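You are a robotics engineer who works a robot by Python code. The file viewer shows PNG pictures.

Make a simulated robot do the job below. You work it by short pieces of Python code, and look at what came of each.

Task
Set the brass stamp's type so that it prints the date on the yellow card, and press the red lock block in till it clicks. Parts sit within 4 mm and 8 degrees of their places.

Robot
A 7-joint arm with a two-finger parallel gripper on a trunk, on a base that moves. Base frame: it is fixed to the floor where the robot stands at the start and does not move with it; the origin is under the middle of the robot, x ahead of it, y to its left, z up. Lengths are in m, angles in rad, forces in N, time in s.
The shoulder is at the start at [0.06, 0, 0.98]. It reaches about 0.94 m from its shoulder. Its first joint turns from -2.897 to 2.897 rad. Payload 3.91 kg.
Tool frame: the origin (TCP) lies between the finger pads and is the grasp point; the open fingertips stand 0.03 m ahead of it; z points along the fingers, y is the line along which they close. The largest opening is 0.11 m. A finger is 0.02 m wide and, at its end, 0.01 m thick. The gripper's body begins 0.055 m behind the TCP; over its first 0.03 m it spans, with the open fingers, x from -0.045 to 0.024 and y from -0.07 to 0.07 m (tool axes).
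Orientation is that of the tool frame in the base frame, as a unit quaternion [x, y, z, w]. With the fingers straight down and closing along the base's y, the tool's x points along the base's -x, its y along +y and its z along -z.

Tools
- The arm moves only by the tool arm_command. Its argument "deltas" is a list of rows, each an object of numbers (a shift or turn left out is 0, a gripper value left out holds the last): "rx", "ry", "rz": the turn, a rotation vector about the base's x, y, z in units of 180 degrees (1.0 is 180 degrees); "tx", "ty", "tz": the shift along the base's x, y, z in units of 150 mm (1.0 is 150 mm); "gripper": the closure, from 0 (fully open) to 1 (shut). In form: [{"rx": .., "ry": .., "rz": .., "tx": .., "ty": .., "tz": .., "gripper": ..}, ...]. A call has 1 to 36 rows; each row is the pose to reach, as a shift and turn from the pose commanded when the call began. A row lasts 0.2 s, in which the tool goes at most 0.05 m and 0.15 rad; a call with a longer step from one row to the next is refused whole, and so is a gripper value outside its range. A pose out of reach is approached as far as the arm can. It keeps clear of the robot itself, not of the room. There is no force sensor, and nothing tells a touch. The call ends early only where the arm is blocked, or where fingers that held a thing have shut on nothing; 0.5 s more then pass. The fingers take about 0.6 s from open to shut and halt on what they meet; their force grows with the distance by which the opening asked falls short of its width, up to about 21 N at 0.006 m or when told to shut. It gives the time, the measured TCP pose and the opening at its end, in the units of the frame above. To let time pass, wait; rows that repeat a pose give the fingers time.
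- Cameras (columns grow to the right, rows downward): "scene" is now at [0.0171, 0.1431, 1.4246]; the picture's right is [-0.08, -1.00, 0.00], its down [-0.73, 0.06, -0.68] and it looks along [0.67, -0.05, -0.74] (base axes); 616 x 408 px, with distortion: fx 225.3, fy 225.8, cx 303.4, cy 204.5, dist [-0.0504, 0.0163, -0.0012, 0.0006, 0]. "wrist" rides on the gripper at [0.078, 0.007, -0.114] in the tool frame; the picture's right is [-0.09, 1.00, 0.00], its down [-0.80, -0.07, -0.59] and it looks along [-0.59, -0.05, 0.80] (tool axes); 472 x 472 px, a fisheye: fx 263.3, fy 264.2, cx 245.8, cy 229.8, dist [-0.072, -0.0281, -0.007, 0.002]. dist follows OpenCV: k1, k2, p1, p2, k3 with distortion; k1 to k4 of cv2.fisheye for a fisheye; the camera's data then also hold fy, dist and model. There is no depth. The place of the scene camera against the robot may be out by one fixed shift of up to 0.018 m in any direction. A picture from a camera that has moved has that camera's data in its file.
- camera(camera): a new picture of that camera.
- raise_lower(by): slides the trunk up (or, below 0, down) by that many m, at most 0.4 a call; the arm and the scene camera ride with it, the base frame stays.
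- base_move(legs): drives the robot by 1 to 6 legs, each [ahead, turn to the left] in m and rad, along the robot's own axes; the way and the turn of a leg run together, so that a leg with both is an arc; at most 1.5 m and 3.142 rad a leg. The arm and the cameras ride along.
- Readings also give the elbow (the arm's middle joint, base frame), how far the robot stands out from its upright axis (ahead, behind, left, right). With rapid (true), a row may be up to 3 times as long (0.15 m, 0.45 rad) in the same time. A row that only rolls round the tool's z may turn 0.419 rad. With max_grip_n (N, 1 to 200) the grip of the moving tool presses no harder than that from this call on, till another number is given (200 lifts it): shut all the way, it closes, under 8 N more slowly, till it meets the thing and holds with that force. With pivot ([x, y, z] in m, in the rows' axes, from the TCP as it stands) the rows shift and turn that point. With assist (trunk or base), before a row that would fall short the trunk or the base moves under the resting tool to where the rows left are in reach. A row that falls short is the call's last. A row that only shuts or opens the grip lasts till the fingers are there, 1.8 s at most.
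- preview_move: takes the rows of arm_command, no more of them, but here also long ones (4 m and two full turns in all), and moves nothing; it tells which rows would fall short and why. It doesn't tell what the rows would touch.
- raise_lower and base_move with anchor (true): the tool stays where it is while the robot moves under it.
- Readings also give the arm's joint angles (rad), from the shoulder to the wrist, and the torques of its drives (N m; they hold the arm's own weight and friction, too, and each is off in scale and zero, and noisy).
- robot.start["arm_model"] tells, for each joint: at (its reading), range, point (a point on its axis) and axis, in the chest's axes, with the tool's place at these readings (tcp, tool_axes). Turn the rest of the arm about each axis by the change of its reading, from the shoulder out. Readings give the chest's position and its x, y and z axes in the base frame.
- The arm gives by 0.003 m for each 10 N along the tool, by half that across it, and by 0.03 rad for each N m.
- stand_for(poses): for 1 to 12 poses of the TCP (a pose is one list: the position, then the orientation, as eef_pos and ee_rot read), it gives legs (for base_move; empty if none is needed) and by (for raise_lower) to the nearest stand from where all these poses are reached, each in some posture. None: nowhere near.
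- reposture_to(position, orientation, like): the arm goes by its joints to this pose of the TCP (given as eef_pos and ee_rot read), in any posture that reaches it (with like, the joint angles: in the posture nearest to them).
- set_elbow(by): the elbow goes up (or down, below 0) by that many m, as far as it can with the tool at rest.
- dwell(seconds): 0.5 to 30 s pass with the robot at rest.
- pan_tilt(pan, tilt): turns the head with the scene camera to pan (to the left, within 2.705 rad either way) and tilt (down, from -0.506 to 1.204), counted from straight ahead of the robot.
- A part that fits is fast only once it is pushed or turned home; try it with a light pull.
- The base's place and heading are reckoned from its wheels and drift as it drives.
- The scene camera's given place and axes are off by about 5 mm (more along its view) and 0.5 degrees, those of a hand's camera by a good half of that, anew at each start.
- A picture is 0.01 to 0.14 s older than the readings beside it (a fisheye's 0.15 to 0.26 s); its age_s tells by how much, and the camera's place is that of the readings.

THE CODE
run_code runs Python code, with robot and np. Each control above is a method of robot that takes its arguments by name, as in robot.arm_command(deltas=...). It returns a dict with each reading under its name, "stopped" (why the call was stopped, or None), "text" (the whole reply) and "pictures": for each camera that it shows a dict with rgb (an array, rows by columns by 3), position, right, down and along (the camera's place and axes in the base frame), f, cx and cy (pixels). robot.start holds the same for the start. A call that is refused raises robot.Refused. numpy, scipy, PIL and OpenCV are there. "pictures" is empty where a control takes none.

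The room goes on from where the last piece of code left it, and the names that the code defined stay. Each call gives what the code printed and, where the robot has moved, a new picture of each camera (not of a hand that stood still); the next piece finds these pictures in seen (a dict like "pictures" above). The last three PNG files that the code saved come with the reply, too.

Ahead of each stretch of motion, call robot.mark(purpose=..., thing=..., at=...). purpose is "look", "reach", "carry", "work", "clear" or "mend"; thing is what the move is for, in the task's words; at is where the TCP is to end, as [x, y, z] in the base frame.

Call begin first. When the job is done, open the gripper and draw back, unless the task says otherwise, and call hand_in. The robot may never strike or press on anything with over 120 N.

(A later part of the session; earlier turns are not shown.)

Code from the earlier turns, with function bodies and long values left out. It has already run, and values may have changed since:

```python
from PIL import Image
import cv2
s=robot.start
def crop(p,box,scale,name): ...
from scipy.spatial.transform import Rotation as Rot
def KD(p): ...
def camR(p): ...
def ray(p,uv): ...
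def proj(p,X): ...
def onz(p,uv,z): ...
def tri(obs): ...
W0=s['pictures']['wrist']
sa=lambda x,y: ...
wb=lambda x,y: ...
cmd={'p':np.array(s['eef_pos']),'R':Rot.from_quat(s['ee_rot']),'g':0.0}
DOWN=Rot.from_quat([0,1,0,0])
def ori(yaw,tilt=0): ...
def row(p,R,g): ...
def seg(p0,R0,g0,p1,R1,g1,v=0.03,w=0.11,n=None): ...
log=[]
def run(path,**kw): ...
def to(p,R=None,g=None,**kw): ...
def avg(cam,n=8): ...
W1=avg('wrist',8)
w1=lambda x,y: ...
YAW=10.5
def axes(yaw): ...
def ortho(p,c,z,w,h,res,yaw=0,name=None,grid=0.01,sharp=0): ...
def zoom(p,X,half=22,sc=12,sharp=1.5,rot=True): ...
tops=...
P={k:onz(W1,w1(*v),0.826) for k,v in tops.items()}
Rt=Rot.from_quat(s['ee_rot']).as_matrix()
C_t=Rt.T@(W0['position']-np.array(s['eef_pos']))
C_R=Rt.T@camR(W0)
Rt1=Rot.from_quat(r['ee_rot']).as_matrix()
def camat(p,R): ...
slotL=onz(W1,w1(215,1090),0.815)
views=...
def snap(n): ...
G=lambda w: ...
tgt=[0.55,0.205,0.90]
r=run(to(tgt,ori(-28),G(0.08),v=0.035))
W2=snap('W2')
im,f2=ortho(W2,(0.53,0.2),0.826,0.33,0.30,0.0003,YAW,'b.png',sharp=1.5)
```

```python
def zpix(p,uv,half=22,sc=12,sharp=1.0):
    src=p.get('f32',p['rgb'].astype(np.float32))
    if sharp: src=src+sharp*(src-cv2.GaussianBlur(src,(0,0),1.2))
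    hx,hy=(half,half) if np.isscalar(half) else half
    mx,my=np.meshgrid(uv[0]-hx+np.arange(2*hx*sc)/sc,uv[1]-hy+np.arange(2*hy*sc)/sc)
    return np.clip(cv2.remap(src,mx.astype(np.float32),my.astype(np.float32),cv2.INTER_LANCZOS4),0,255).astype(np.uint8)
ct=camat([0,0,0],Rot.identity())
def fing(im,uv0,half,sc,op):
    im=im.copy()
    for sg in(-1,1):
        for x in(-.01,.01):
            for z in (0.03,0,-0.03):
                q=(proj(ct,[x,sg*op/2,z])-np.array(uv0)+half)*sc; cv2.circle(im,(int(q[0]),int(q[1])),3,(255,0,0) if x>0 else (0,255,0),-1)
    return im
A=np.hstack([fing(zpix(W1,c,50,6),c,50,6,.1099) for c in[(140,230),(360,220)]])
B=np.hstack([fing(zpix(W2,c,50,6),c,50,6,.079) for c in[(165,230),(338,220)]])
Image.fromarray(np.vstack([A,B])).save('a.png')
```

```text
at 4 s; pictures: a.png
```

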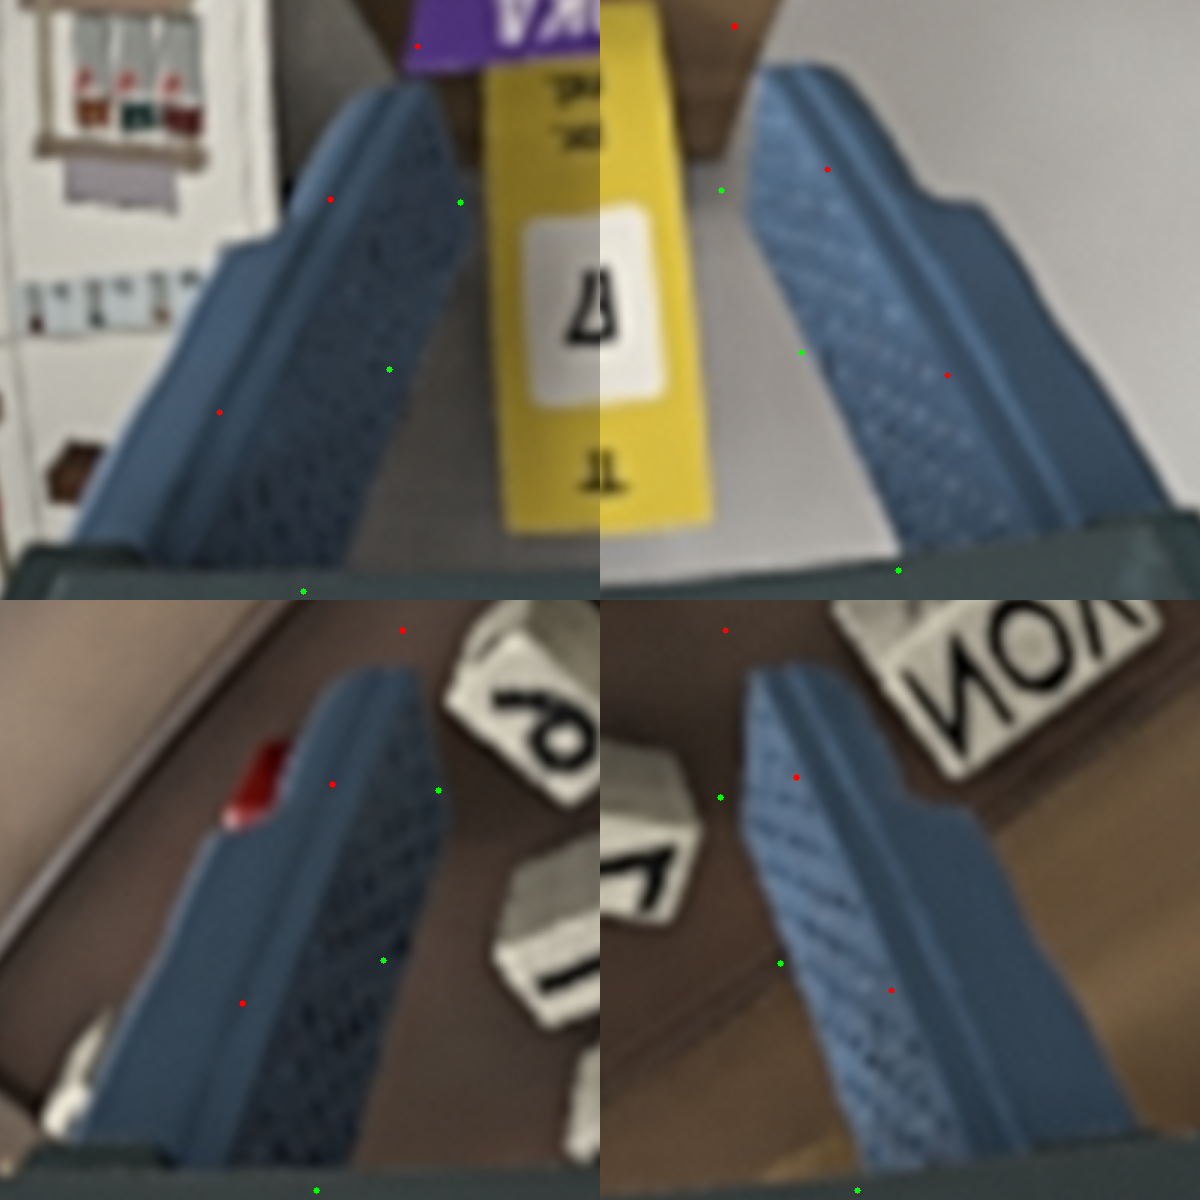

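```python
from scipy.optimize import least_squares
from scipy.ndimage import map_coordinates
C_t=np.array([0.0782,0.0067,-0.1155])   # camera in the commanded tool frame
cal=np.zeros(6)  # shift in tool frame, rotation in tool frame
def toolpose(p):
    M=camR(p)@C_R.T; return p['position']-M@C_t, M
def cc(p,cal_=None):
    k=cal if cal_ is None else cal_
    t,M=toolpose(p); Q=M@Rot.from_rotvec(k[3:6]).as_matrix()@C_R
    d=dict(p); d.update(position=t+M@(C_t+k[:3]),right=Q[:,0],down=Q[:,1],along=Q[:,2]); return d
fobs=[(.1099,-1,.01,(161.7,193.8)),(.1099,-1,-.01,(168.7,218.7)),(.1099,1,.01,(336.2,181.0)),(.1099,1,-.01,(334.2,207)),
      (.079,-1,.01,(184.5,190.8)),(.079,-1,-.01,(190.3,217)),(.079,1,.01,(313,181)),(.079,1,-.01,(311.5,208.3))]
phi={'1':-95,'4':-35,'MAR':-108,'2a':187,'2b':12,'7':52,'red':-35,'9':8,'MAY':188,'NOV':10,'3':11,'EXP':7.5}
wid={k:0.016 for k in phi}; wid.update(MAR=.04,MAY=.04,NOV=.04,EXP=.04)
V={v['n']:v for v in views}
def gray(p): return p.get('f32',p['rgb'].astype(np.float32)).mean(2)
def patch(p,X,yaw,w,h,res=0.0002):
    ex,ey=axes(yaw); a=np.arange(-h/2,h/2+1e-9,res); b=np.arange(-w/2,w/2+1e-9,res)
    Y=X+(-a)[:,None,None]*ex+(-b)[None,:,None]*ey
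    uv=proj(p,Y.reshape(-1,3)); return map_coordinates(gray(p),[uv[:,1],uv[:,0]],order=1).reshape(len(a),len(b)).astype(np.float32)
def match(pa,pb,X,yaw,w,h,srch=0.006,res=0.0002):
    A=patch(pa,X,yaw,w,h,res); B=patch(pb,X,yaw,w+2*srch,h+2*srch,res)
    A=cv2.GaussianBlur(A,(0,0),2);B=cv2.GaussianBlur(B,(0,0),2)
    m=cv2.matchTemplate(B,A,cv2.TM_CCOEFF_NORMED); i,j=np.unravel_index(m.argmax(),m.shape)
    if min(i,j)==0 or i==m.shape[0]-1 or j==m.shape[1]-1: return None,0
    di=.5*(m[i-1,j]-m[i+1,j])/(m[i-1,j]-2*m[i,j]+m[i+1,j]); dj=.5*(m[i,j-1]-m[i,j+1])/(m[i,j-1]-2*m[i,j]+m[i,j+1])
    ex,ey=axes(yaw); Y=X-(i+di-(m.shape[0]-1)/2)*res*ex-(j+dj-(m.shape[1]-1)/2)*res*ey
    return proj(pb,Y),m[i,j]
c2={'1':(792,323),'MAR':(450,416),'2a':(603,477),'7':(557,235),'9':(700,434),'NOV':(330,195),'3':(275,432),'EXP':(642,775)}
tracks={}
for k,xy in c2.items():
    X=f2(*xy); tracks[k]={'W2':proj(W2,X)}
    for n in ['W1']+(['W0'] if k in('3','MAR','2a') else []):
        uv,sc=match(W2,V[n]['pic'],X,phi[k],wid[k]-.001,0.023); print(k,n,uv,sc)
        if sc>0.6: tracks[k][n]=uv
for k,xy in {'s1':(226,660),'s2':(623,682),'s3':(613,839)}.items():
    uv0=proj(W2,f2(*xy)); X=onz(W2,uv0,0.807); uv,sc=match(W2,W1,X,7.5,0.012,0.008,0.004); print(k,uv,sc)
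    if sc>.6: tracks[k]={'W2':uv0,'W1':uv}
def BA(usef=True,verbose=True):
    ks=[k for k in tracks if len(tracks[k])>1]
    X0=np.array([tri([(cc(V[n]['pic']),uv) for n,uv in tracks[k].items()])[0] for k in ks])
    def res(x):
        cs={n:cc(v['pic'],x[:6]) for n,v in V.items()}; o=[]
        for k,X in zip(ks,x[8:].reshape(-1,3)):
            for n,uv in tracks[k].items(): o+=list((proj(cs[n],X)-uv)/0.2)
        if usef:
            c=cc(ct,x[:6])
            for op,sg,xx,uv in fobs: o+=list((proj(c,[xx,sg*(op/2+x[6]),0.03+x[7]])-uv)/[0.7,1.2])
        return np.r_[o,x[:3]/0.003,x[3:6]/0.006,x[6]/0.0007,x[7]/0.0015]
    q=least_squares(res,np.r_[cal,0,0,X0.ravel()],x_scale=0.001,loss='soft_l1',f_scale=2)
    sd=np.sqrt(np.diag(np.linalg.inv(q.jac.T@q.jac)))
    if verbose:
        print('cal mm',q.x[:3]*1e3,'deg',np.degrees(q.x[3:6]),'f',q.x[6:8]*1e3,'sd',sd[:3]*1e3,np.degrees(sd[3:6]),'rms',np.sqrt(np.mean(q.fun**2)))
        for k,X,e in zip(ks,q.x[8:].reshape(-1,3),sd[8:].reshape(-1,3)): print(k,X,np.round(e*1e3,1),len(tracks[k]))
    return q.x[:6],dict(zip(ks,q.x[8:].reshape(-1,3)))
_=BA(False); cal,PX=BA(True)
```

```text
1 W1 [204.9333 110.4921] 0.95387876
MAR W1 [278.5638  85.8343] 0.87816316
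MAR W0 [192.3646 255.1519] 0.6144934
2a W1 [241.3532  78.1527] 0.910823
2a W0 [168.4892 252.9375] 0.60672295
7 W1 [257.6573 117.1961] 0.8954159
9 W1 [220.0581  88.9644] 0.9309741
NOV W1 [304.6966 119.854 ] 0.8609399
3 W1 [318.0183  82.2005] 0.9330465
3 W0 [216.13   248.2634] 0.646894
EXP W1 [221.671   24.4542] 0.95334196
s1 None 0
s2 [222.4173  35.9797] 0.9167367
s3 None 0
cal mm [ 3.1915  1.1411 -4.5881] deg [ 0.019  -0.3379  0.0269] f [-0.  0.] sd [1.4428 2.109  2.2298] [0.1562 0.1891 0.1278] rms 0.41792211323106704
1 [0.5939 0.1403 0.8316] [1.2 2.3 2.5] 2
MAR [0.5482 0.2359 0.8304] [0.8 2.3 2.8] 3
2a [0.5383 0.1876 0.8311] [0.9 2.2 2.6] 3
7 [0.6075 0.2142 0.831 ] [1.3 2.3 2.9] 2
9 [0.5563 0.1612 0.8311] [1.  2.2 2.5] 2
NOV [0.606  0.2833 0.8321] [1.7 2.5 3.6] 2
3 [0.5337 0.2867 0.8308] [0.7 2.3 2.8] 3
EXP [0.4531 0.1618 0.8348] [0.8 2.1 2.5] 2
s2 [0.4788 0.1627 0.8127] [0.8 2.2 2.5] 2
cal mm [ 3.3162 -2.0452 -6.8121] deg [-0.2008 -0.2635  0.1361] f [ 0.2828 -9.6955] sd [0.7962 0.3035 0.4335] [0.1208 0.1442 0.0957] rms 0.9495762294024596
1 [0.5921 0.1382 0.8338] [0.8 0.7 1.3] 2
MAR [0.5468 0.2338 0.8323] [0.6 0.4 1.6] 3
2a [0.5368 0.1854 0.833 ] [0.5 0.5 1.3] 3
7 [0.6059 0.212  0.8331] [1.  0.4 1.8] 2
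9 [0.5547 0.1591 0.8331] [0.6 0.6 1.2] 2
NOV [0.6051 0.2812 0.8337] [1.5 0.7 2.8] 2
3 [0.5324 0.2846 0.8329] [0.5 0.5 1.5] 3
EXP [0.4516 0.1597 0.8367] [0.5 0.6 0.9] 2
s2 [0.4772 0.1608 0.8146] [0.5 0.6 1.1] 2
at 4 s; pictures: none, as the robot has not moved
```

```python
def cv_(v,k=None,e=None):
    d=cc(v['pic'],k); e=v.get('e',np.zeros(6)) if e is None else e
    Q=Rot.from_rotvec(e[3:]).as_matrix()@camR(d); d.update(position=d['position']+e[:3],right=Q[:,0],down=Q[:,1],along=Q[:,2]); return d
def BA(sp=0.0003,sr=0.0007,verbose=2,usef=1):
    ks=[k for k in tracks if len(tracks[k])>1]; ns=[n for n in V if any(n in tracks[k] for k in ks)]; m=8+6*len(ns)
    X0=np.array([tri([(cc(V[n]['pic']),uv) for n,uv in tracks[k].items()])[0] for k in ks])
    idx={n:[i for i,k in enumerate(ks) if n in tracks[k]] for n in ns}; ob={n:np.array([tracks[ks[i]][n] for i in idx[n]]) for n in ns}
    FX=np.array([[xx,sg*op/2,.03] for op,sg,xx,uv in fobs]); FU=np.array([o[3] for o in fobs])
    def res(x,show=False):
        X=x[m:].reshape(-1,3); E=x[8:m].reshape(-1,6); o=[]
        for n,e in zip(ns,E):
            d=proj(cv_(V[n],x[:6],e),X[idx[n]])-ob[n]
            if show: print(n,'rms px',np.sqrt((d**2).mean()).round(2),'e',np.round(e[:3]*1e3,2),np.round(np.degrees(e[3:]),3))
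            d=d.ravel()/(0.5 if n=='W0' else 0.15); o.append(np.sign(d)*np.sqrt(8*(np.sqrt(1+d*d/4)-1)))
        d=proj(cc(ct,x[:6]),FX+np.c_[0*FX[:,0],np.sign(FX[:,1])*x[6],0*FX[:,0]+x[7]])-FU
        if show: print('finger',d.round(1).tolist())
        o.append(usef*(d/[0.7,1.2]).ravel())
        return np.r_[np.concatenate(o),x[:3]/0.003,x[3:6]/0.006,x[6]/0.0007,x[7]/0.001,(E/([sp]*3+[sr]*3)).ravel()]
    q=least_squares(res,np.r_[np.zeros(m),X0.ravel()],x_scale=0.001)
    sd=np.sqrt(np.diag(np.linalg.inv(q.jac.T@q.jac)))
    print('cal mm',q.x[:3]*1e3,'deg',np.degrees(q.x[3:6]),'f',q.x[6:8]*1e3,'sd',sd[:3]*1e3,np.degrees(sd[3:6]),'rms',np.sqrt(np.mean(q.fun**2)))
    if verbose: res(q.x,True)
    if verbose>1:
        for k,X,e in zip(ks,q.x[m:].reshape(-1,3),sd[m:].reshape(-1,3)): print(k,X,np.round(e*1e3,1),len(tracks[k]))
    for n,e in zip(ns,q.x[8:m].reshape(-1,6)): V[n]['e']=e
    return q.x[:6],dict(zip(ks,q.x[m:].reshape(-1,3)))
_=BA(0.001,0.002); cal,PX=BA()
am=s['arm_model']
def FK(j):
    M=np.eye(3);t=np.zeros(3)
    for a,a0,pt,ax in zip(j,am['at'],am['point'],am['axis']):
        ax=np.array(ax)/np.linalg.norm(ax);Q=Rot.from_rotvec(ax*(a-a0)).as_matrix();pt=np.array(pt)
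        t=t+M@(pt-Q@pt);M=M@Q
    return t+M@am['tcp'],M@np.array(am['tool_axes']).T
for v in views:
    t,M=toolpose(v['pic']); print(v['n'],'camtool-cmd',np.round((t-v['cp'])*1e3,1),np.degrees((Rot.from_matrix(M)*v['cR'].inv()).as_rotvec()).round(2),'FK-cmd',np.round((FK(v['j'])[0]+v['ch']-v['cp'])*1e3,1),'read-cmd',np.round((v['p']-v['cp'])*1e3,1))
```

```text
cal mm [ 3.514  -1.7199  0.815 ] deg [ 0.0198 -0.0415 -0.0313] f [ 0.6136 -0.7487] sd [0.9617 0.6371 1.3681] [0.1945 0.2368 0.1907] rms 0.432714404932009
W0 rms px 0.13 e [ 0.6  -0.15  0.55] [-0.026 -0.093  0.003]
W1 rms px 0.07 e [-1.36  0.63 -0.37] [0.042 0.107 0.028]
W2 rms px 0.04 e [ 0.76 -0.48 -0.18] [-0.031 -0.034  0.019]
finger [[0.1, -0.5], [0.2, 0.2], [0.0, -0.7], [-0.5, 0.2], [-0.3, -0.2], [0.1, 0.1], [-0.0, 0.0], [0.2, 0.1]]
1 [0.5916 0.1388 0.8269] [1.8 1.2 2.5] 2
MAR [0.546  0.2337 0.8263] [1.5 0.9 2.4] 3
2a [0.5363 0.1856 0.8267] [1.4 0.9 2.3] 3
7 [0.6049 0.2122 0.8263] [1.9 1.  2.6] 2
9 [0.5542 0.1595 0.8266] [1.5 1.  2.4] 2
NOV [0.6037 0.2808 0.827 ] [2.2 1.2 3.3] 2
3 [0.5316 0.284  0.8266] [1.4 1.  2.5] 3
EXP [0.4519 0.16   0.8307] [1.2 1.  2.2] 2
s2 [0.4772 0.1609 0.8086] [1.3 1.  2.4] 2
cal mm [ 4.2648 -2.0653 -2.3559] deg [-0.1728 -0.1001  0.0065] f [ 1.051  -2.4944] sd [0.7923 0.402  0.8343] [0.1268 0.1823 0.1382] rms 0.6953331326255411
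W0 rms px 0.34 e [ 0.16 -0.06  0.16] [-0.014 -0.035  0.   ]
W1 rms px 0.09 e [-0.56  0.46 -0.1 ] [0.041 0.048 0.014]
W2 rms px 0.05 e [ 0.4  -0.4  -0.07] [-0.026 -0.015  0.017]
finger [[0.1, -0.6], [0.2, -0.0], [-0.3, -1.1], [-0.8, -0.4], [-0.4, -0.2], [-0.1, -0.2], [-0.1, -0.3], [0.1, -0.5]]
1 [0.591  0.1391 0.8297] [0.9 0.6 1.5] 2
MAR [0.5456 0.2341 0.8286] [0.7 0.4 1.6] 3
2a [0.5357 0.1859 0.8291] [0.6 0.5 1.4] 3
7 [0.6046 0.2126 0.829 ] [1.  0.5 1.8] 2
9 [0.5536 0.1598 0.8292] [0.7 0.6 1.4] 2
NOV [0.6038 0.2816 0.8292] [1.5 0.7 2.7] 2
3 [0.5312 0.2848 0.8288] [0.6 0.5 1.8] 3
EXP [0.451  0.1602 0.8331] [0.6 0.6 1.1] 2
s2 [0.4764 0.1613 0.8109] [0.6 0.6 1.3] 2
W0 camtool-cmd [-0.1  0.1 -1.1] [0. 0. 0.] FK-cmd [ 0.1 -1.3  0.8] read-cmd [0. 0. 0.]
W1 camtool-cmd [ 1.  -0.2  0.7] [ 0.19  0.03 -0.07] FK-cmd [-0.5 -1.   2.5] read-cmd [-0.1 -1.2  3.1]
W2 camtool-cmd [-0.1  0.2 -0.2] [ 0.14  0.04 -0.07] FK-cmd [-1.5 -0.6  1.1] read-cmd [-0.6 -1.6  2. ]
at 4 s; pictures: none, as the robot has not moved
```

```python
cal,PX=BA(0.0006,0.001,verbose=0)
E=PX['EXP']; print(E,PX['1'])
SY=7.2; ex,ey=axes(SY); c0=E+0.065*ey
def gridim(im,res,step=0.01):
    im=im.copy();H,W=im.shape[:2];n=step/res
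    for i in range(-30,31):
        x=int(round(W/2+i*n));y=int(round(H/2+i*n))
        for j in range(-30,31):
            yy=int(round(H/2+j*n))
            if 0<=x<W and 0<=yy<H: cv2.circle(im,(x,yy),1,(0,255,255),-1)
    return im
Image.fromarray(np.vstack([gridim(ortho(cv_(V[n]),c0,E[2]-0.012,0.24,0.07,0.0002,SY,sharp=1.2)[0],0.0002) for n in('W0','W1','W2')])).save('a.png')
for n in V: d=cv_(V[n])['position']-c0; print(n,d@ex,d@ey,d[2])
```

```text
cal mm [ 4.0843 -1.8362 -0.6308] deg [-0.0415 -0.0971 -0.0337] f [ 0.8799 -1.3858] sd [0.8673 0.481  1.117 ] [0.1481 0.2047 0.1594] rms 0.5444732410819173
[0.4514 0.16   0.8319] [0.5912 0.1389 0.8283]
W0 -0.2109472969529284 0.17220439008661673 0.3731525244119701
W1 -0.08761561757914119 -0.046461085290269315 0.28020944937158065
W2 0.039610937854704834 0.017993078757427353 0.18412121733870446
at 4 s; pictures: a.png
```

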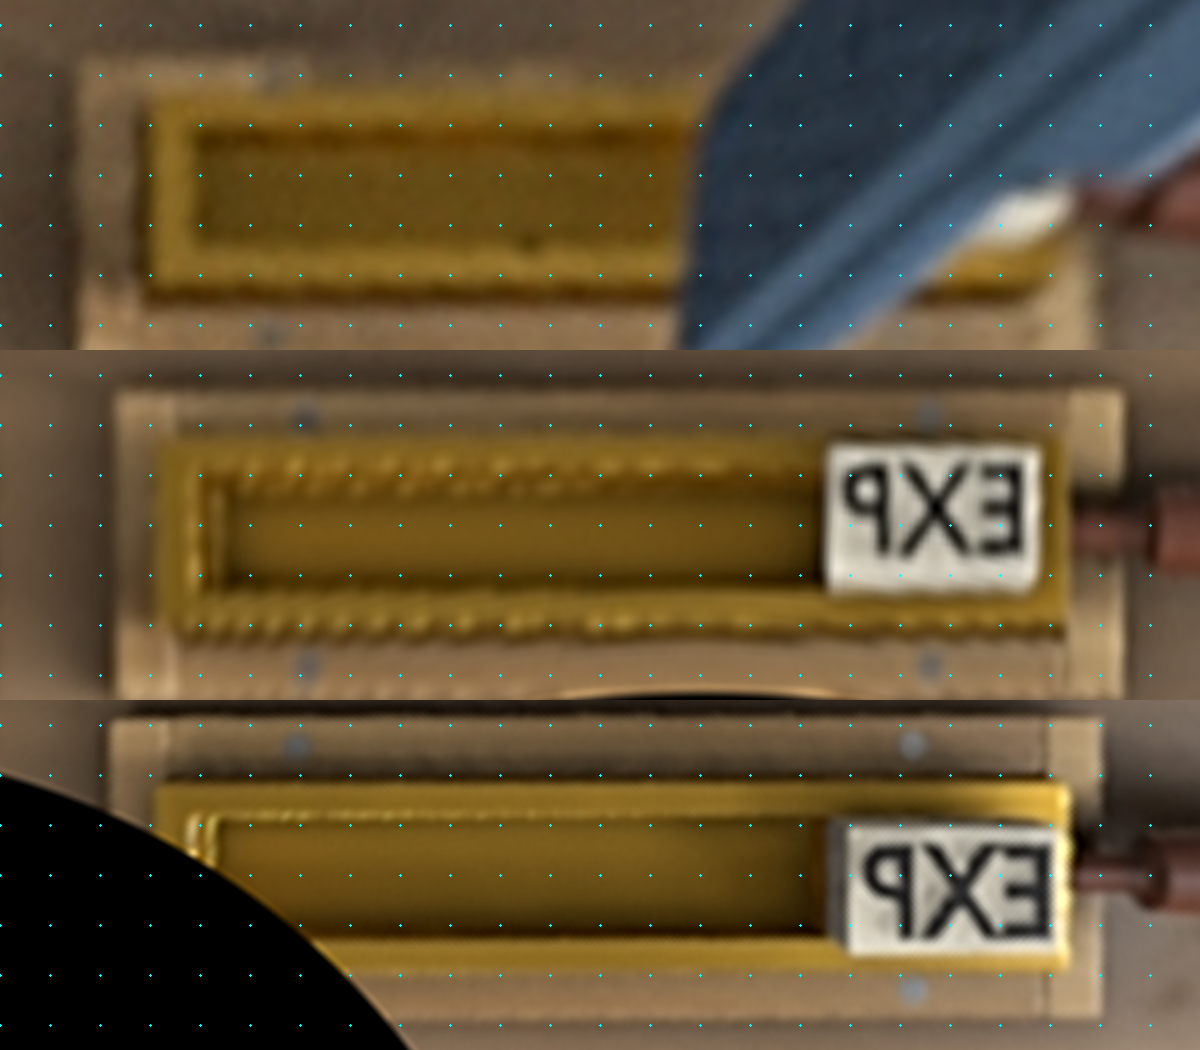

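```python
def corners(c,ph,w,d,h):
    a,b=axes(ph); T=np.array([c+sx*d/2*a+sy*w/2*b for sx,sy in[(1,1),(1,-1),(-1,-1),(-1,1)]]); return np.vstack([T,T-[0,0,h]])
def edges(cam,c,ph,w,d,h):
    C=corners(c,ph,w,d,h); a,b=axes(ph); N=[a,-b,-a,b]
    vis=[(cam['position']-C[i])@N[i]>0 for i in range(4)]; out=[]
    for i in range(4):
        j=(i+1)%4
        out.append((i,j,'in' if vis[i] else 'top'))
        if vis[i]: out.append((i+4,j+4,'bot'))
        if vis[i]!=vis[j]: out.append((j,j+4,'ver'))
    return C,out
def findedges(cam,c,ph,w,d,h,rng=2.5,kinds=('top','in','bot','ver'),ch=None,thr=8):
    g=gray(cam) if ch is None else ch(cam['f32']); C,Ed=edges(cam,c,ph,w,d,h); out=[]
    for i,j,kind in Ed:
        if kind not in kinds: continue
        u=proj(cam,C[[i,j]]); L=np.linalg.norm(u[1]-u[0])
        if L<7: continue
        if kind in('in','bot'):
            t_=(u[1]-u[0])/L; dd=proj(cam,C[i%4])-proj(cam,C[i%4+4])
            if abs(t_[0]*dd[1]-t_[1]*dd[0])<4.5: continue
        n=np.array([u[1,1]-u[0,1],u[0,0]-u[1,0]])/L; ctr=proj(cam,c if kind in('in','top') else c-[0,0,h/2])
        if n@(u.mean(0)-ctr)<0:n=-n
        for t in np.linspace(.2,.8,max(2,int(L/3))):
            q=proj(cam,C[i]+t*(C[j]-C[i])); ss=np.arange(-rng,rng+.01,.1)
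            f=lambda o:map_coordinates(g,[q[1]+(ss+o)*n[1],q[0]+(ss+o)*n[0]],order=1)
            gr=(f(-.5)+f(-1)-f(.5)-f(1))/3; m=gr.argmax()
            if 0<m<len(ss)-1 and gr[m]>thr:
                wt=np.clip(gr-0.7*gr[m],0,None)*(abs(ss-ss[m])<1.5); out.append((i,j,t,q+n*(wt@ss/wt.sum()),n))
    return out
def fitbox(cams,c,ph,w,d,h,free=(0,1,3),it=3,**kw):
    x=np.r_[c,ph,w,d,h]; free=list(free)
    for k in range(it):
        Ob=[findedges(cm,x[:3],*x[3:],rng=[4,2.5,2,2,2][k],**kw) for cm in cams]
        def res(y):
            z=x.copy();z[free]=y;C=corners(z[:3],*z[3:]);o=[]
            for cm,O in zip(cams,Ob):
                if O:
                    U=proj(cm,np.array([C[i]+t*(C[j]-C[i]) for i,j,t,q,n in O])); o+=[(u-e[3])@e[4] for u,e in zip(U,O)]
            return np.array(o)
        q=least_squares(res,x[free],x_scale=np.array([.001,.001,.001,1,.001,.001,.001])[free],loss='soft_l1',f_scale=.3); x[free]=q.x
    return x,np.sqrt(np.mean(q.fun**2)),len(q.fun)
def drawbox(cam,x,half=28,sc=7,im=None,ctr=None,col=(0,255,0)):
    ctr=x[:3]-[0,0,.008] if ctr is None else ctr
    if im is None: im=zoom(cam,ctr,half,sc).copy()
    u0=proj(cam,ctr); C,Ed=edges(cam,x[:3],*x[3:]); U=(half-(proj(cam,C)-u0))*sc
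    for i,j,_ in Ed: cv2.line(im,tuple(int(round(a)) for a in U[i]),tuple(int(round(a)) for a in U[j]),col,1)
    return im
B={}
cams=[cv_(V['W1']),cv_(V['W2'])]
for k in['1','2a','9','MAR','7','3','NOV']:
    x,e,n=fitbox(cams,PX[k],phi[k],wid[k],.024,.024,free=range(7)); B[k]=x; print(k,x,round(e,2),n)
x,e,n=fitbox(cams,PX['EXP'],7,.04,.024,.014,free=range(6),kinds=('top','in')); B['EXP']=x;print('EXP',x,e,n)
Image.fromarray(np.vstack([np.hstack([drawbox(cams[1],B[k]) for k in ks]) for ks in (['1','2a','9'],['MAR','7','EXP'])])).save('a.png')
```

```text
1 [  0.5912   0.1388   0.8273 -96.2481   0.0166   0.0246   0.022 ] 0.27 68
2a [  0.5357   0.1858   0.827  186.3569   0.0164   0.0246   0.023 ] 0.33 76
9 [ 0.5536  0.16    0.8272 10.7685  0.0163  0.0245  0.0222] 0.34 68
MAR [   0.5449    0.2345    0.8262 -102.5921    0.041     0.0249    0.0207] 0.29 107
7 [ 0.6036  0.2119  0.8275 47.6809  0.0164  0.0247  0.0223] 0.34 73
3 [ 0.5312  0.285   0.8266 10.806   0.0164  0.0248  0.0212] 0.3 49
NOV [ 0.6041  0.2816  0.8258 10.1665  0.0413  0.0261  0.0206] 0.28 99
EXP [0.451  0.1593 0.8328 6.8432 0.0412 0.0239 0.014 ] 0.14951882561352384 55
at 4 s; pictures: a.png
```

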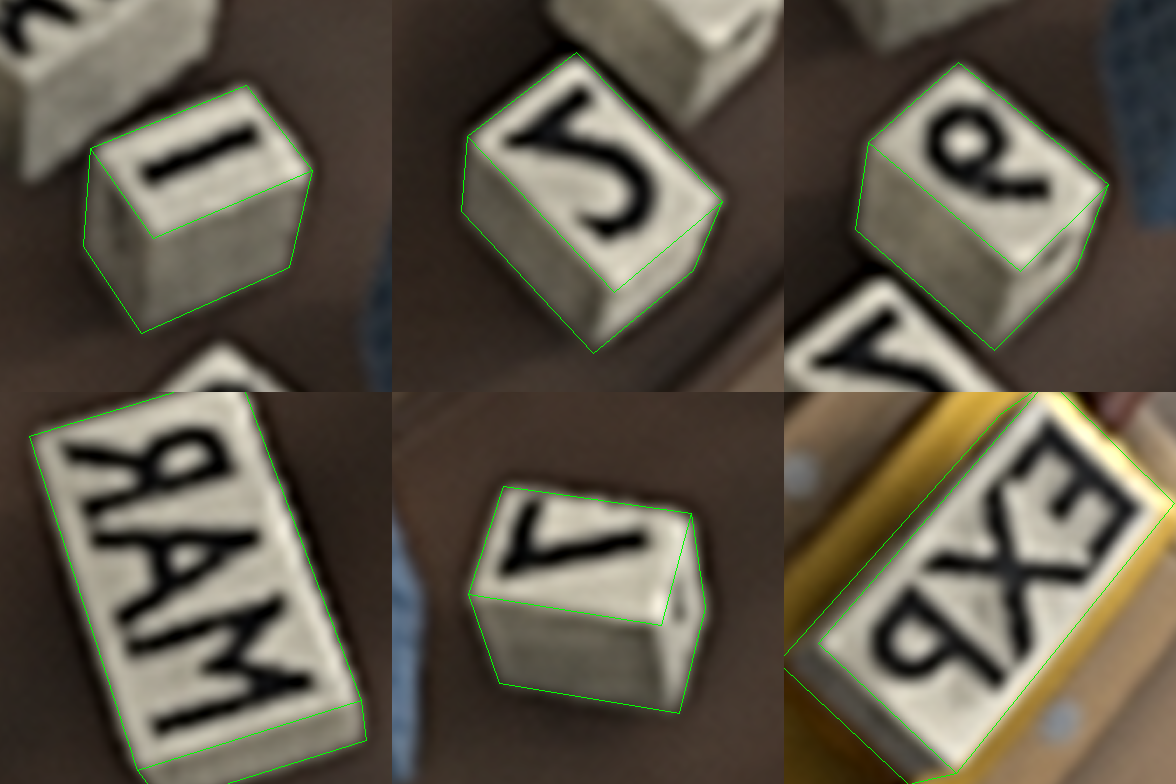

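```python
def grasp_pose(x,side=1,off=0.003,depth=0.010):
    yaw=x[3]+90*side; R=ori(yaw); p=x[:3]-R.apply([off*side,0,0]); p[2]=x[2]-depth+0.029; return p,R,yaw
gp,gR,gy=grasp_pose(B['1']); print(gp,gy)
robot.mark(purpose="reach",thing="type 1",at=gp.tolist())
r=run(to(gp+[0,0,0.02],gR,G(0.045),v=0.02,w=0.09))
W3=snap('W3'); V={v['n']:v for v in views}
def visible(cam,X,op,m=10):
    u=proj(cam,X)
    if u[1]>262-m or np.hypot(*(u-[245.8,229.8]))>235-m or u[1]<m: return False
    for sg in(-1,1):
        Pn=np.array([[x,sg*(op/2+t),z] for x in(-.01,.01) for t,z in[(0,.03),(.01,.03),(0,-.05),(.02,-.05),(.018,.005)]])
        hull=cv2.convexHull(proj(cc(ct),Pn).astype(np.float32))
        if cv2.pointPolygonTest(hull,(float(u[0]),float(u[1])),True)>-m: return False
    return True
def addview(n,keys,thr=0.85):
    cam=cv_(V[n])
    for k in keys:
        if k not in PX or not visible(cam,PX[k],V[n]['op']): continue
        ref=list(tracks[k])[0]; cr=cv_(V[ref]); X=onz(cr,tracks[k][ref],PX[k][2])
        if k in wid: uv,sc=match(cr,cam,X,phi[k],wid[k]-.001,0.023)
        else: uv,sc=match(cr,cam,X,7.2,0.010,0.007,0.003)
        if uv is not None: print(k,np.round(uv-proj(cam,X),1),round(float(sc),2),end='; ')
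        if sc>thr: tracks[k][n]=uv
    print()
addview('W3',list(tracks))
cal,PX=BA(0.0006,0.001)
c3=cv_(V['W3'])
x,e,n=fitbox([c3],np.r_[PX['1'][:2],PX['1'][2]-.0005],-96,.0164,.0246,.022); print(x,e,n)
t,M=toolpose(W3); print('in tool',M.T@(x[:3]-t-V['W3']['e'][:3]))
Image.fromarray(drawbox(c3,x,70,7)).save('a.png')
```

```text
[0.5942 0.1384 0.8463] -6.248088043597363
stopped None t 5.7 pos [0.5952, 0.1371, 0.868] err mm [ 1.  -1.3  1.7] rot err deg [ 0.11 -0.01  0.17] open 0.045
W3 t 5.7 cam in read tool [ 0.0792  0.0072 -0.112 ] cam in cmd tool [ 0.078   0.0055 -0.1137]
1 [-5.5  1.4] 0.97; 7 [-5.2 -1.9] 0.98; 9 [-8.   1.8] 0.95; NOV [-3.8 -4. ] 0.93; 
cal mm [ 4.1588 -1.8436 -1.7738] deg [-0.1161 -0.0127  0.0638] f [ 1.0665 -1.8008] sd [0.8168 0.4283 1.0826] [0.1339 0.1635 0.1422] rms 1.3047362273538923
W0 rms px 0.15 e [ 0.27 -0.06  0.26] [-0.008 -0.03   0.002]
W1 rms px 0.19 e [-1.46 -0.67  0.2 ] [-0.034  0.056  0.026]
W2 rms px 0.18 e [ 1.14 -1.19 -1.68] [-0.1    0.004  0.116]
W3 rms px 0.62 e [0.05 1.92 1.22] [ 0.136 -0.024 -0.145]
finger [[0.2, -0.4], [0.3, 0.1], [-0.3, -1.0], [-0.7, -0.3], [-0.4, -0.0], [-0.1, -0.0], [-0.1, -0.2], [0.2, -0.3]]
1 [0.5936 0.1369 0.825 ] [1.  0.6 1.6] 3
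MAR [0.5465 0.2332 0.8252] [0.8 0.5 1.5] 3
2a [0.5368 0.1846 0.8254] [0.8 0.5 1.4] 3
7 [0.605  0.2116 0.8265] [0.9 0.5 1.5] 3
9 [0.5558 0.1573 0.8235] [0.8 0.5 1.4] 3
NOV [0.6028 0.2802 0.8284] [1.  0.6 1.5] 3
3 [0.5319 0.2841 0.8258] [0.8 0.6 1.6] 3
EXP [0.4513 0.1585 0.8294] [0.7 0.6 1.3] 2
s2 [0.4769 0.1596 0.807 ] [0.8 0.6 1.4] 2
[  0.5939   0.1371   0.8245 -95.66     0.0164   0.0246   0.022 ] 0.2375148692483668 56
in tool [ 0.0002 -0.0026  0.0412]
at 6 s; pictures: scene, wrist, a.png
```

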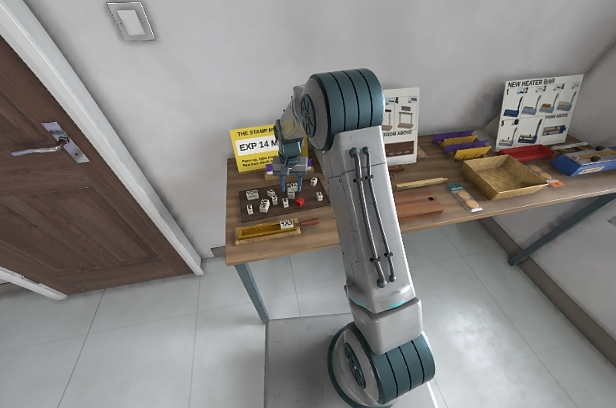

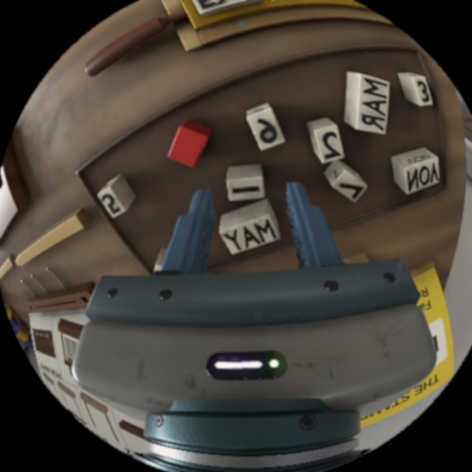

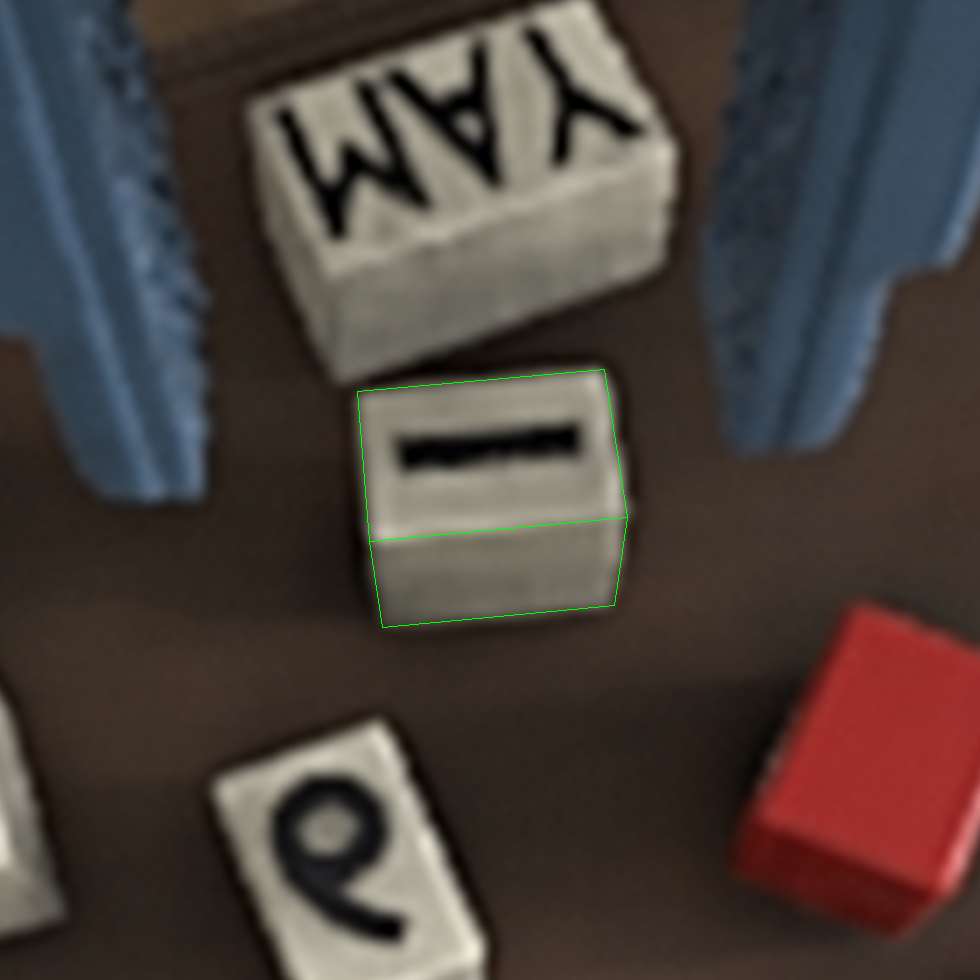

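```python
def shift(pa,pb,box):
    a=gray(pa)[box[1]:box[3],box[0]:box[2]].astype(np.float64);b=gray(pb)[box[1]:box[3],box[0]:box[2]].astype(np.float64)
    return np.round(cv2.phaseCorrelate(a,b,cv2.createHanningWindow(a.shape[::-1],cv2.CV_64F))[0],2)
print(W3['age_s'],seen['wrist']['age_s'],shift(W3,seen['wrist'],(220,90,350,170)),seen['wrist']['position'],W3['position'])
r=robot.dwell(seconds=0.5); print(r['t'],r['eef_pos'],r['ee_rot'],r['joint angles'],V['W3']['j'])
W3b=snap('W3b'); print(W3b['age_s'],shift(W3,W3b,(220,90,350,170)),W3b['position'])
```

```text
0.205 0.205 [ 0.48 -0.01] [0.5172 0.1524 0.98  ] [0.5172 0.1524 0.98  ]
6.2 [0.595, 0.1374, 0.8683] [0.054, 0.999, 0.001, 0.001] [-0.26, 0.632, -0.014, 1.621, 0.01, 0.885, 0.351] [-0.258, 0.634, -0.012, 1.62, 0.012, 0.887, 0.349]
W3b t 5.7 cam in read tool [ 0.0796  0.0075 -0.1121] cam in cmd tool [ 0.0785  0.0059 -0.1138]
0.213 [ 8.32 -4.  ] [0.5168 0.1528 0.9801]
at 6 s; pictures: scene, wrist
```

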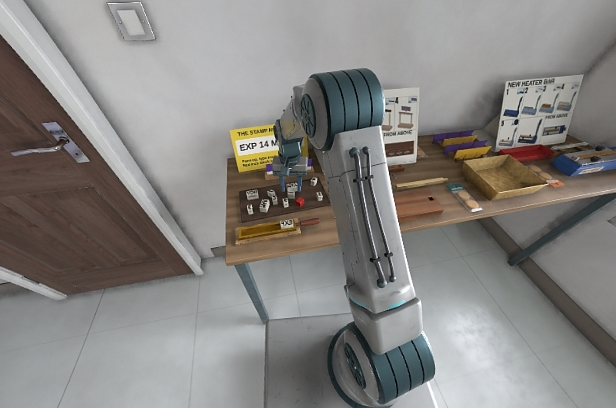

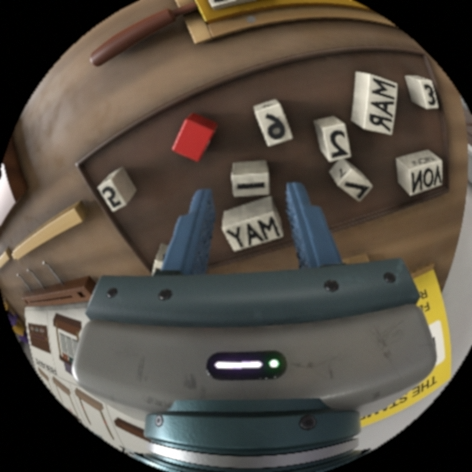

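```python
log.append(r); v=views[-1]; v.update(p=np.array(r['eef_pos']),q=r['ee_rot'],j=r['joint angles'],ch=r['chest position'])
def rebias():
    global C_t,ct
    d=np.mean([v['p']-v['cp'] for v in views if v['n']!='W3'],0)
    cmd['p']=cmd['p']+d
    for v in views: v['cp']=v['cp']+d
    C_t=np.mean([v['cR'].inv().apply(v['pic']['position']-v['cp']) for v in views if v['n']!='W3'],0); ct=camat([0,0,0],Rot.identity()); print('bias',d,'C_t',C_t)
rebias()
def vpose(v):
    t,M=toolpose(v['pic']); return (t+v['p']+2*v['cp'])/4, Rot.concatenate([Rot.from_matrix(M),Rot.from_quat(v['q']),v['cR']]).mean().as_matrix()
def cv_(v,k=None,e=None):
    k=cal if k is None else k; e=v.get('e',np.zeros(6)) if e is None else e
    if 'tp' not in v: v['tp']=vpose(v)
    t,M=v['tp']; Q=Rot.from_rotvec(e[3:]).as_matrix()@M@Rot.from_rotvec(k[3:6]).as_matrix()@C_R
    d=dict(v['pic']); d.update(position=t+M@(C_t+k[:3])+e[:3],right=Q[:,0],down=Q[:,1],along=Q[:,2]); return d
def intool(v,X):
    cam=cv_(v); c=cc(ct); return c['position']+camR(c)@camR(cam).T@(np.array(X)-cam['position'])
def snap(n,wait=True):
    if wait: log.append(robot.dwell(seconds=0.5))
    q=log[-1]; p=avg('wrist',5)
    v=dict(n=n,pic=p,p=np.array(q['eef_pos']),q=q['ee_rot'],cp=cmd['p'].copy(),cR=cmd['R'],j=q['joint angles'],ch=q['chest position'],op=q['opening'],tq=q['joint torques']); views.append(v); V[n]=v
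    t,M=toolpose(p); print(n,'t',q['t'],'cam-cmd',np.round((t-v['cp'])*1e3,1),'FK-cmd',np.round((FK(v['j'])[0]+v['ch']-v['cp'])*1e3,1),'read-cmd',np.round((v['p']-v['cp'])*1e3,1),'open',q['opening'],'tq',q['joint torques'])
    return p
V={v['n']:v for v in views}
loose={'W1':3,'W2':2,'W3':15}
flat=set(['1','MAR','2a','7','9','NOV','3','MAY','2b','4'])
def BA(sp=0.0004,sr=0.001,verbose=2,usef=1):
    ks=[k for k in tracks if len(tracks[k])>1]; ns=[n for n in V if any(n in tracks[k] for k in ks)]; m=8+6*len(ns)
    X0=np.array([PX[k] if k in PX else tri([(cv_(V[n]),uv) for n,uv in tracks[k].items()])[0] for k in ks])
    idx={n:[i for i,k in enumerate(ks) if n in tracks[k]] for n in ns}; ob={n:np.array([tracks[ks[i]][n] for i in idx[n]]) for n in ns}
    FX=np.array([[xx,sg*op/2,.03] for op,sg,xx,uv in fobs]); FU=np.array([o[3] for o in fobs]); L=np.array([loose.get(n,1) for n in ns])[:,None]; fi=[i for i,k in enumerate(ks) if k in flat]
    def res(x,show=False):
        X=x[m:].reshape(-1,3); E=x[8:m].reshape(-1,6); o=[]
        for n,e in zip(ns,E):
            d=proj(cv_(V[n],x[:6],e),X[idx[n]])-ob[n]
            if show: print(n,len(d),'rms px',np.sqrt((d**2).mean()).round(2),'e',np.round(e[:3]*1e3,2),np.round(np.degrees(e[3:]),3))
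            d=d.ravel()/(0.5 if n=='W0' else 0.2); o.append(np.sign(d)*np.sqrt(8*(np.sqrt(1+d*d/4)-1)))
        d=proj(cc(ct,x[:6]),FX+np.c_[0*FX[:,0],np.sign(FX[:,1])*x[6],0*FX[:,0]+x[7]])-FU
        o.append(usef*(d/[0.7,1.2]).ravel()); o.append((X[fi,2]-X[fi,2].mean())/0.0002)
        return np.r_[np.concatenate(o),x[:3]/0.003,x[3:6]/0.006,x[6]/0.0007,x[7]/0.001,(E/L/([sp]*3+[sr]*3)).ravel()]
    q=least_squares(res,np.r_[cal,0,0,np.ravel([V[n].get('e',np.zeros(6)) for n in ns]),X0.ravel()],x_scale=0.001,max_nfev=12)
    sd=np.sqrt(np.diag(np.linalg.inv(q.jac.T@q.jac)))
    print('cal mm',q.x[:3]*1e3,'deg',np.degrees(q.x[3:6]),'f',q.x[6:8]*1e3,'sd',sd[:3]*1e3,np.degrees(sd[3:6]),'rms',np.sqrt(np.mean(q.fun**2)))
    if verbose: res(q.x,True)
    if verbose>1:
        for k,X,e in zip(ks,q.x[m:].reshape(-1,3),sd[m:].reshape(-1,3)): print(k,X,np.round(e*1e3,1),len(tracks[k]))
    for n,e in zip(ns,q.x[8:m].reshape(-1,6)): V[n]['e']=e
    return q.x[:6],dict(zip(ks,q.x[m:].reshape(-1,3)))
for k in tracks: tracks[k].pop('W3',None)
for v in views: v.pop('e',None)
for k in B: phi[k]=B[k][3]
cal,PX=BA(verbose=0)
addview('W3b',list(tracks))
for k in('MAY','2b'):
    X=onz(cv_(V['W1']),w1(*tops[k]),PX['1'][2]); uv,sc=match(cv_(V['W3b']),cv_(V['W1']),X,phi[k],wid[k]-.001,.023); print(k,sc)
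    tracks[k]={'W3b':proj(cv_(V['W3b']),X),'W1':uv}
cal,PX=BA()
c3=cv_(V['W3b'])
x,e,n=fitbox([c3,cv_(V['W2']),cv_(V['W1'])],PX['1'],-96,.0164,.0246,.022,free=range(7)); print(x,e,n,'in tool',intool(V['W3b'],x[:3]))
x,e,n=fitbox([c3],x[:3],-96,.0164,.0246,.022,free=(0,1,3,4,5,6)); print(x,e,n,'in tool',intool(V['W3b'],x[:3]))
Image.fromarray(np.hstack([drawbox(c3,x,40,7),zoom(c3,PX['2b'],28,10)])).save('a.png')
```

```text
bias [ 0.     -0.001   0.0018] C_t [ 0.0783  0.0073 -0.1131]
cal mm [ 3.3687 -2.102   0.2956] deg [ 0.0695 -0.1113 -0.001 ] f [ 0.4641 -0.5624] sd [0.8827 0.5679 1.4098] [0.1863 0.194  0.1645] rms 0.36719543908981905
1 [ 1.2 -0.8] 0.95; MAR [ 1.4 -0.6] 0.95; 2a [-7.   7.6] 0.22; 7 [ 1.3 -0.7] 0.97; 9 [ 1.5 -1. ] 0.92; NOV [ 1.1 -0.5] 0.94; s2 [ 1.6 -1.4] 0.97; 
MAY 0.874671
2b 0.82676744
cal mm [ 3.5301 -2.0789  0.4079] deg [ 0.0861 -0.1651 -0.0113] f [ 0.4727 -0.5029] sd [0.8218 0.4128 1.3674] [0.1392 0.1502 0.1412] rms 0.3615726362529936
W0 3 rms px 0.16 e [ 0.1  -0.06  0.1 ] [-0.011 -0.026 -0.002]
W1 11 rms px 0.09 e [-1.41  1.31 -0.56] [0.098 0.195 0.033]
W2 9 rms px 0.05 e [ 0.01  0.15 -0.05] [0.014 0.022 0.002]
W3b 8 rms px 0.03 e [ 0.05 -0.13 -0.02] [-0.004 -0.011  0.008]
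1 [0.5906 0.1385 0.8279] [0.9 0.5 1.6] 3
MAR [0.5448 0.2331 0.8278] [0.9 0.5 1.5] 4
2a [0.5353 0.1853 0.8279] [0.8 0.5 1.6] 3
7 [0.6034 0.2118 0.8278] [1.  0.5 1.6] 3
9 [0.5532 0.1594 0.8279] [0.9 0.4 1.6] 3
NOV [0.6026 0.2801 0.8279] [1.  0.7 1.6] 3
3 [0.5306 0.2832 0.8279] [0.9 0.7 1.6] 3
EXP [0.4513 0.1599 0.8321] [0.9 0.5 1.6] 2
s2 [0.4764 0.161  0.8107] [0.8 0.5 1.6] 3
MAY [0.6293 0.1329 0.8279] [1.1 0.5 1.6] 2
2b [0.5775 0.0357 0.8278] [1.  0.9 1.6] 2
[  0.5902   0.1387   0.8273 -96.4827   0.0163   0.0243   0.0217] 0.2516476892014118 124 in tool [0.0044 0.0009 0.0406]
[  0.5902   0.1387   0.8273 -96.6055   0.0163   0.0242   0.0215] 0.19306181056803667 57 in tool [0.0045 0.0009 0.0406]
at 6 s; pictures: a.png
```

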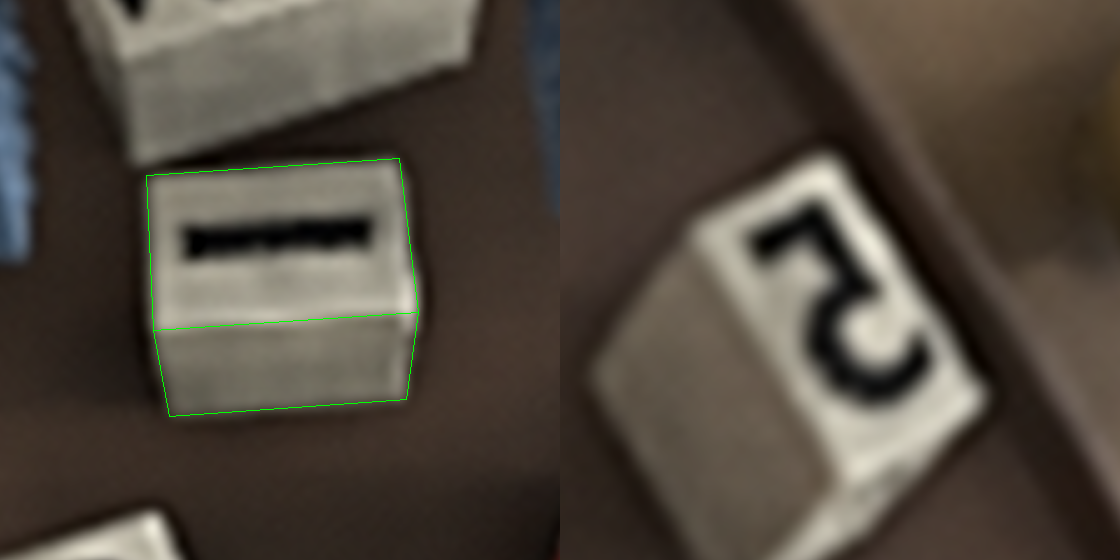

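```python
B['1']=x
redch=lambda f:2*(f[...,0]-f[...,1])
X=onz(c3,(196,140),0.826); 
xr,e,n=fitbox([c3,cv_(V['W1'])],X,-32,.018,.024,.022,free=range(7),it=5,kinds=('top','bot','ver'),ch=redch); print(xr,e,n); B['red']=xr
Image.fromarray(np.hstack([drawbox(c3,xr,30,10),drawbox(cv_(V['W1']),xr,20,15)])).save('a.png')
xe,e,n=fitbox([cv_(V['W1']),cv_(V['W2'])],PX['EXP'],7,.04,.024,.014,free=range(6),kinds=('top','in')); B['EXP']=xe;print('EXP',xe,e,n)
xm,e,n=fitbox([c3,cv_(V['W1']),cv_(V['W2'])],PX['MAR'],-103,.04,.024,.022,free=range(7)); B['MAR']=xm;print('MAR',xm,e,n)
E=xe[:3]; c0=E+0.065*ey
Image.fromarray(np.vstack([gridim(ortho(cv_(V[n]),c0,E[2]-0.013,0.24,0.07,0.0002,SY,sharp=1.2)[0],0.0002) for n in('W0','W1','W2')])).save('b.png')
```

```text
[  0.5526   0.1091   0.8261 -39.8906   0.0195   0.0232   0.0208] 0.1575998320641677 62
EXP [0.4508 0.1591 0.8331 6.8166 0.0409 0.0236 0.014 ] 0.14891348743181443 54
MAR [   0.544     0.2339    0.8267 -102.6412    0.0405    0.0248    0.0208] 0.28756445326162594 178
at 6 s; pictures: a.png, b.png
```

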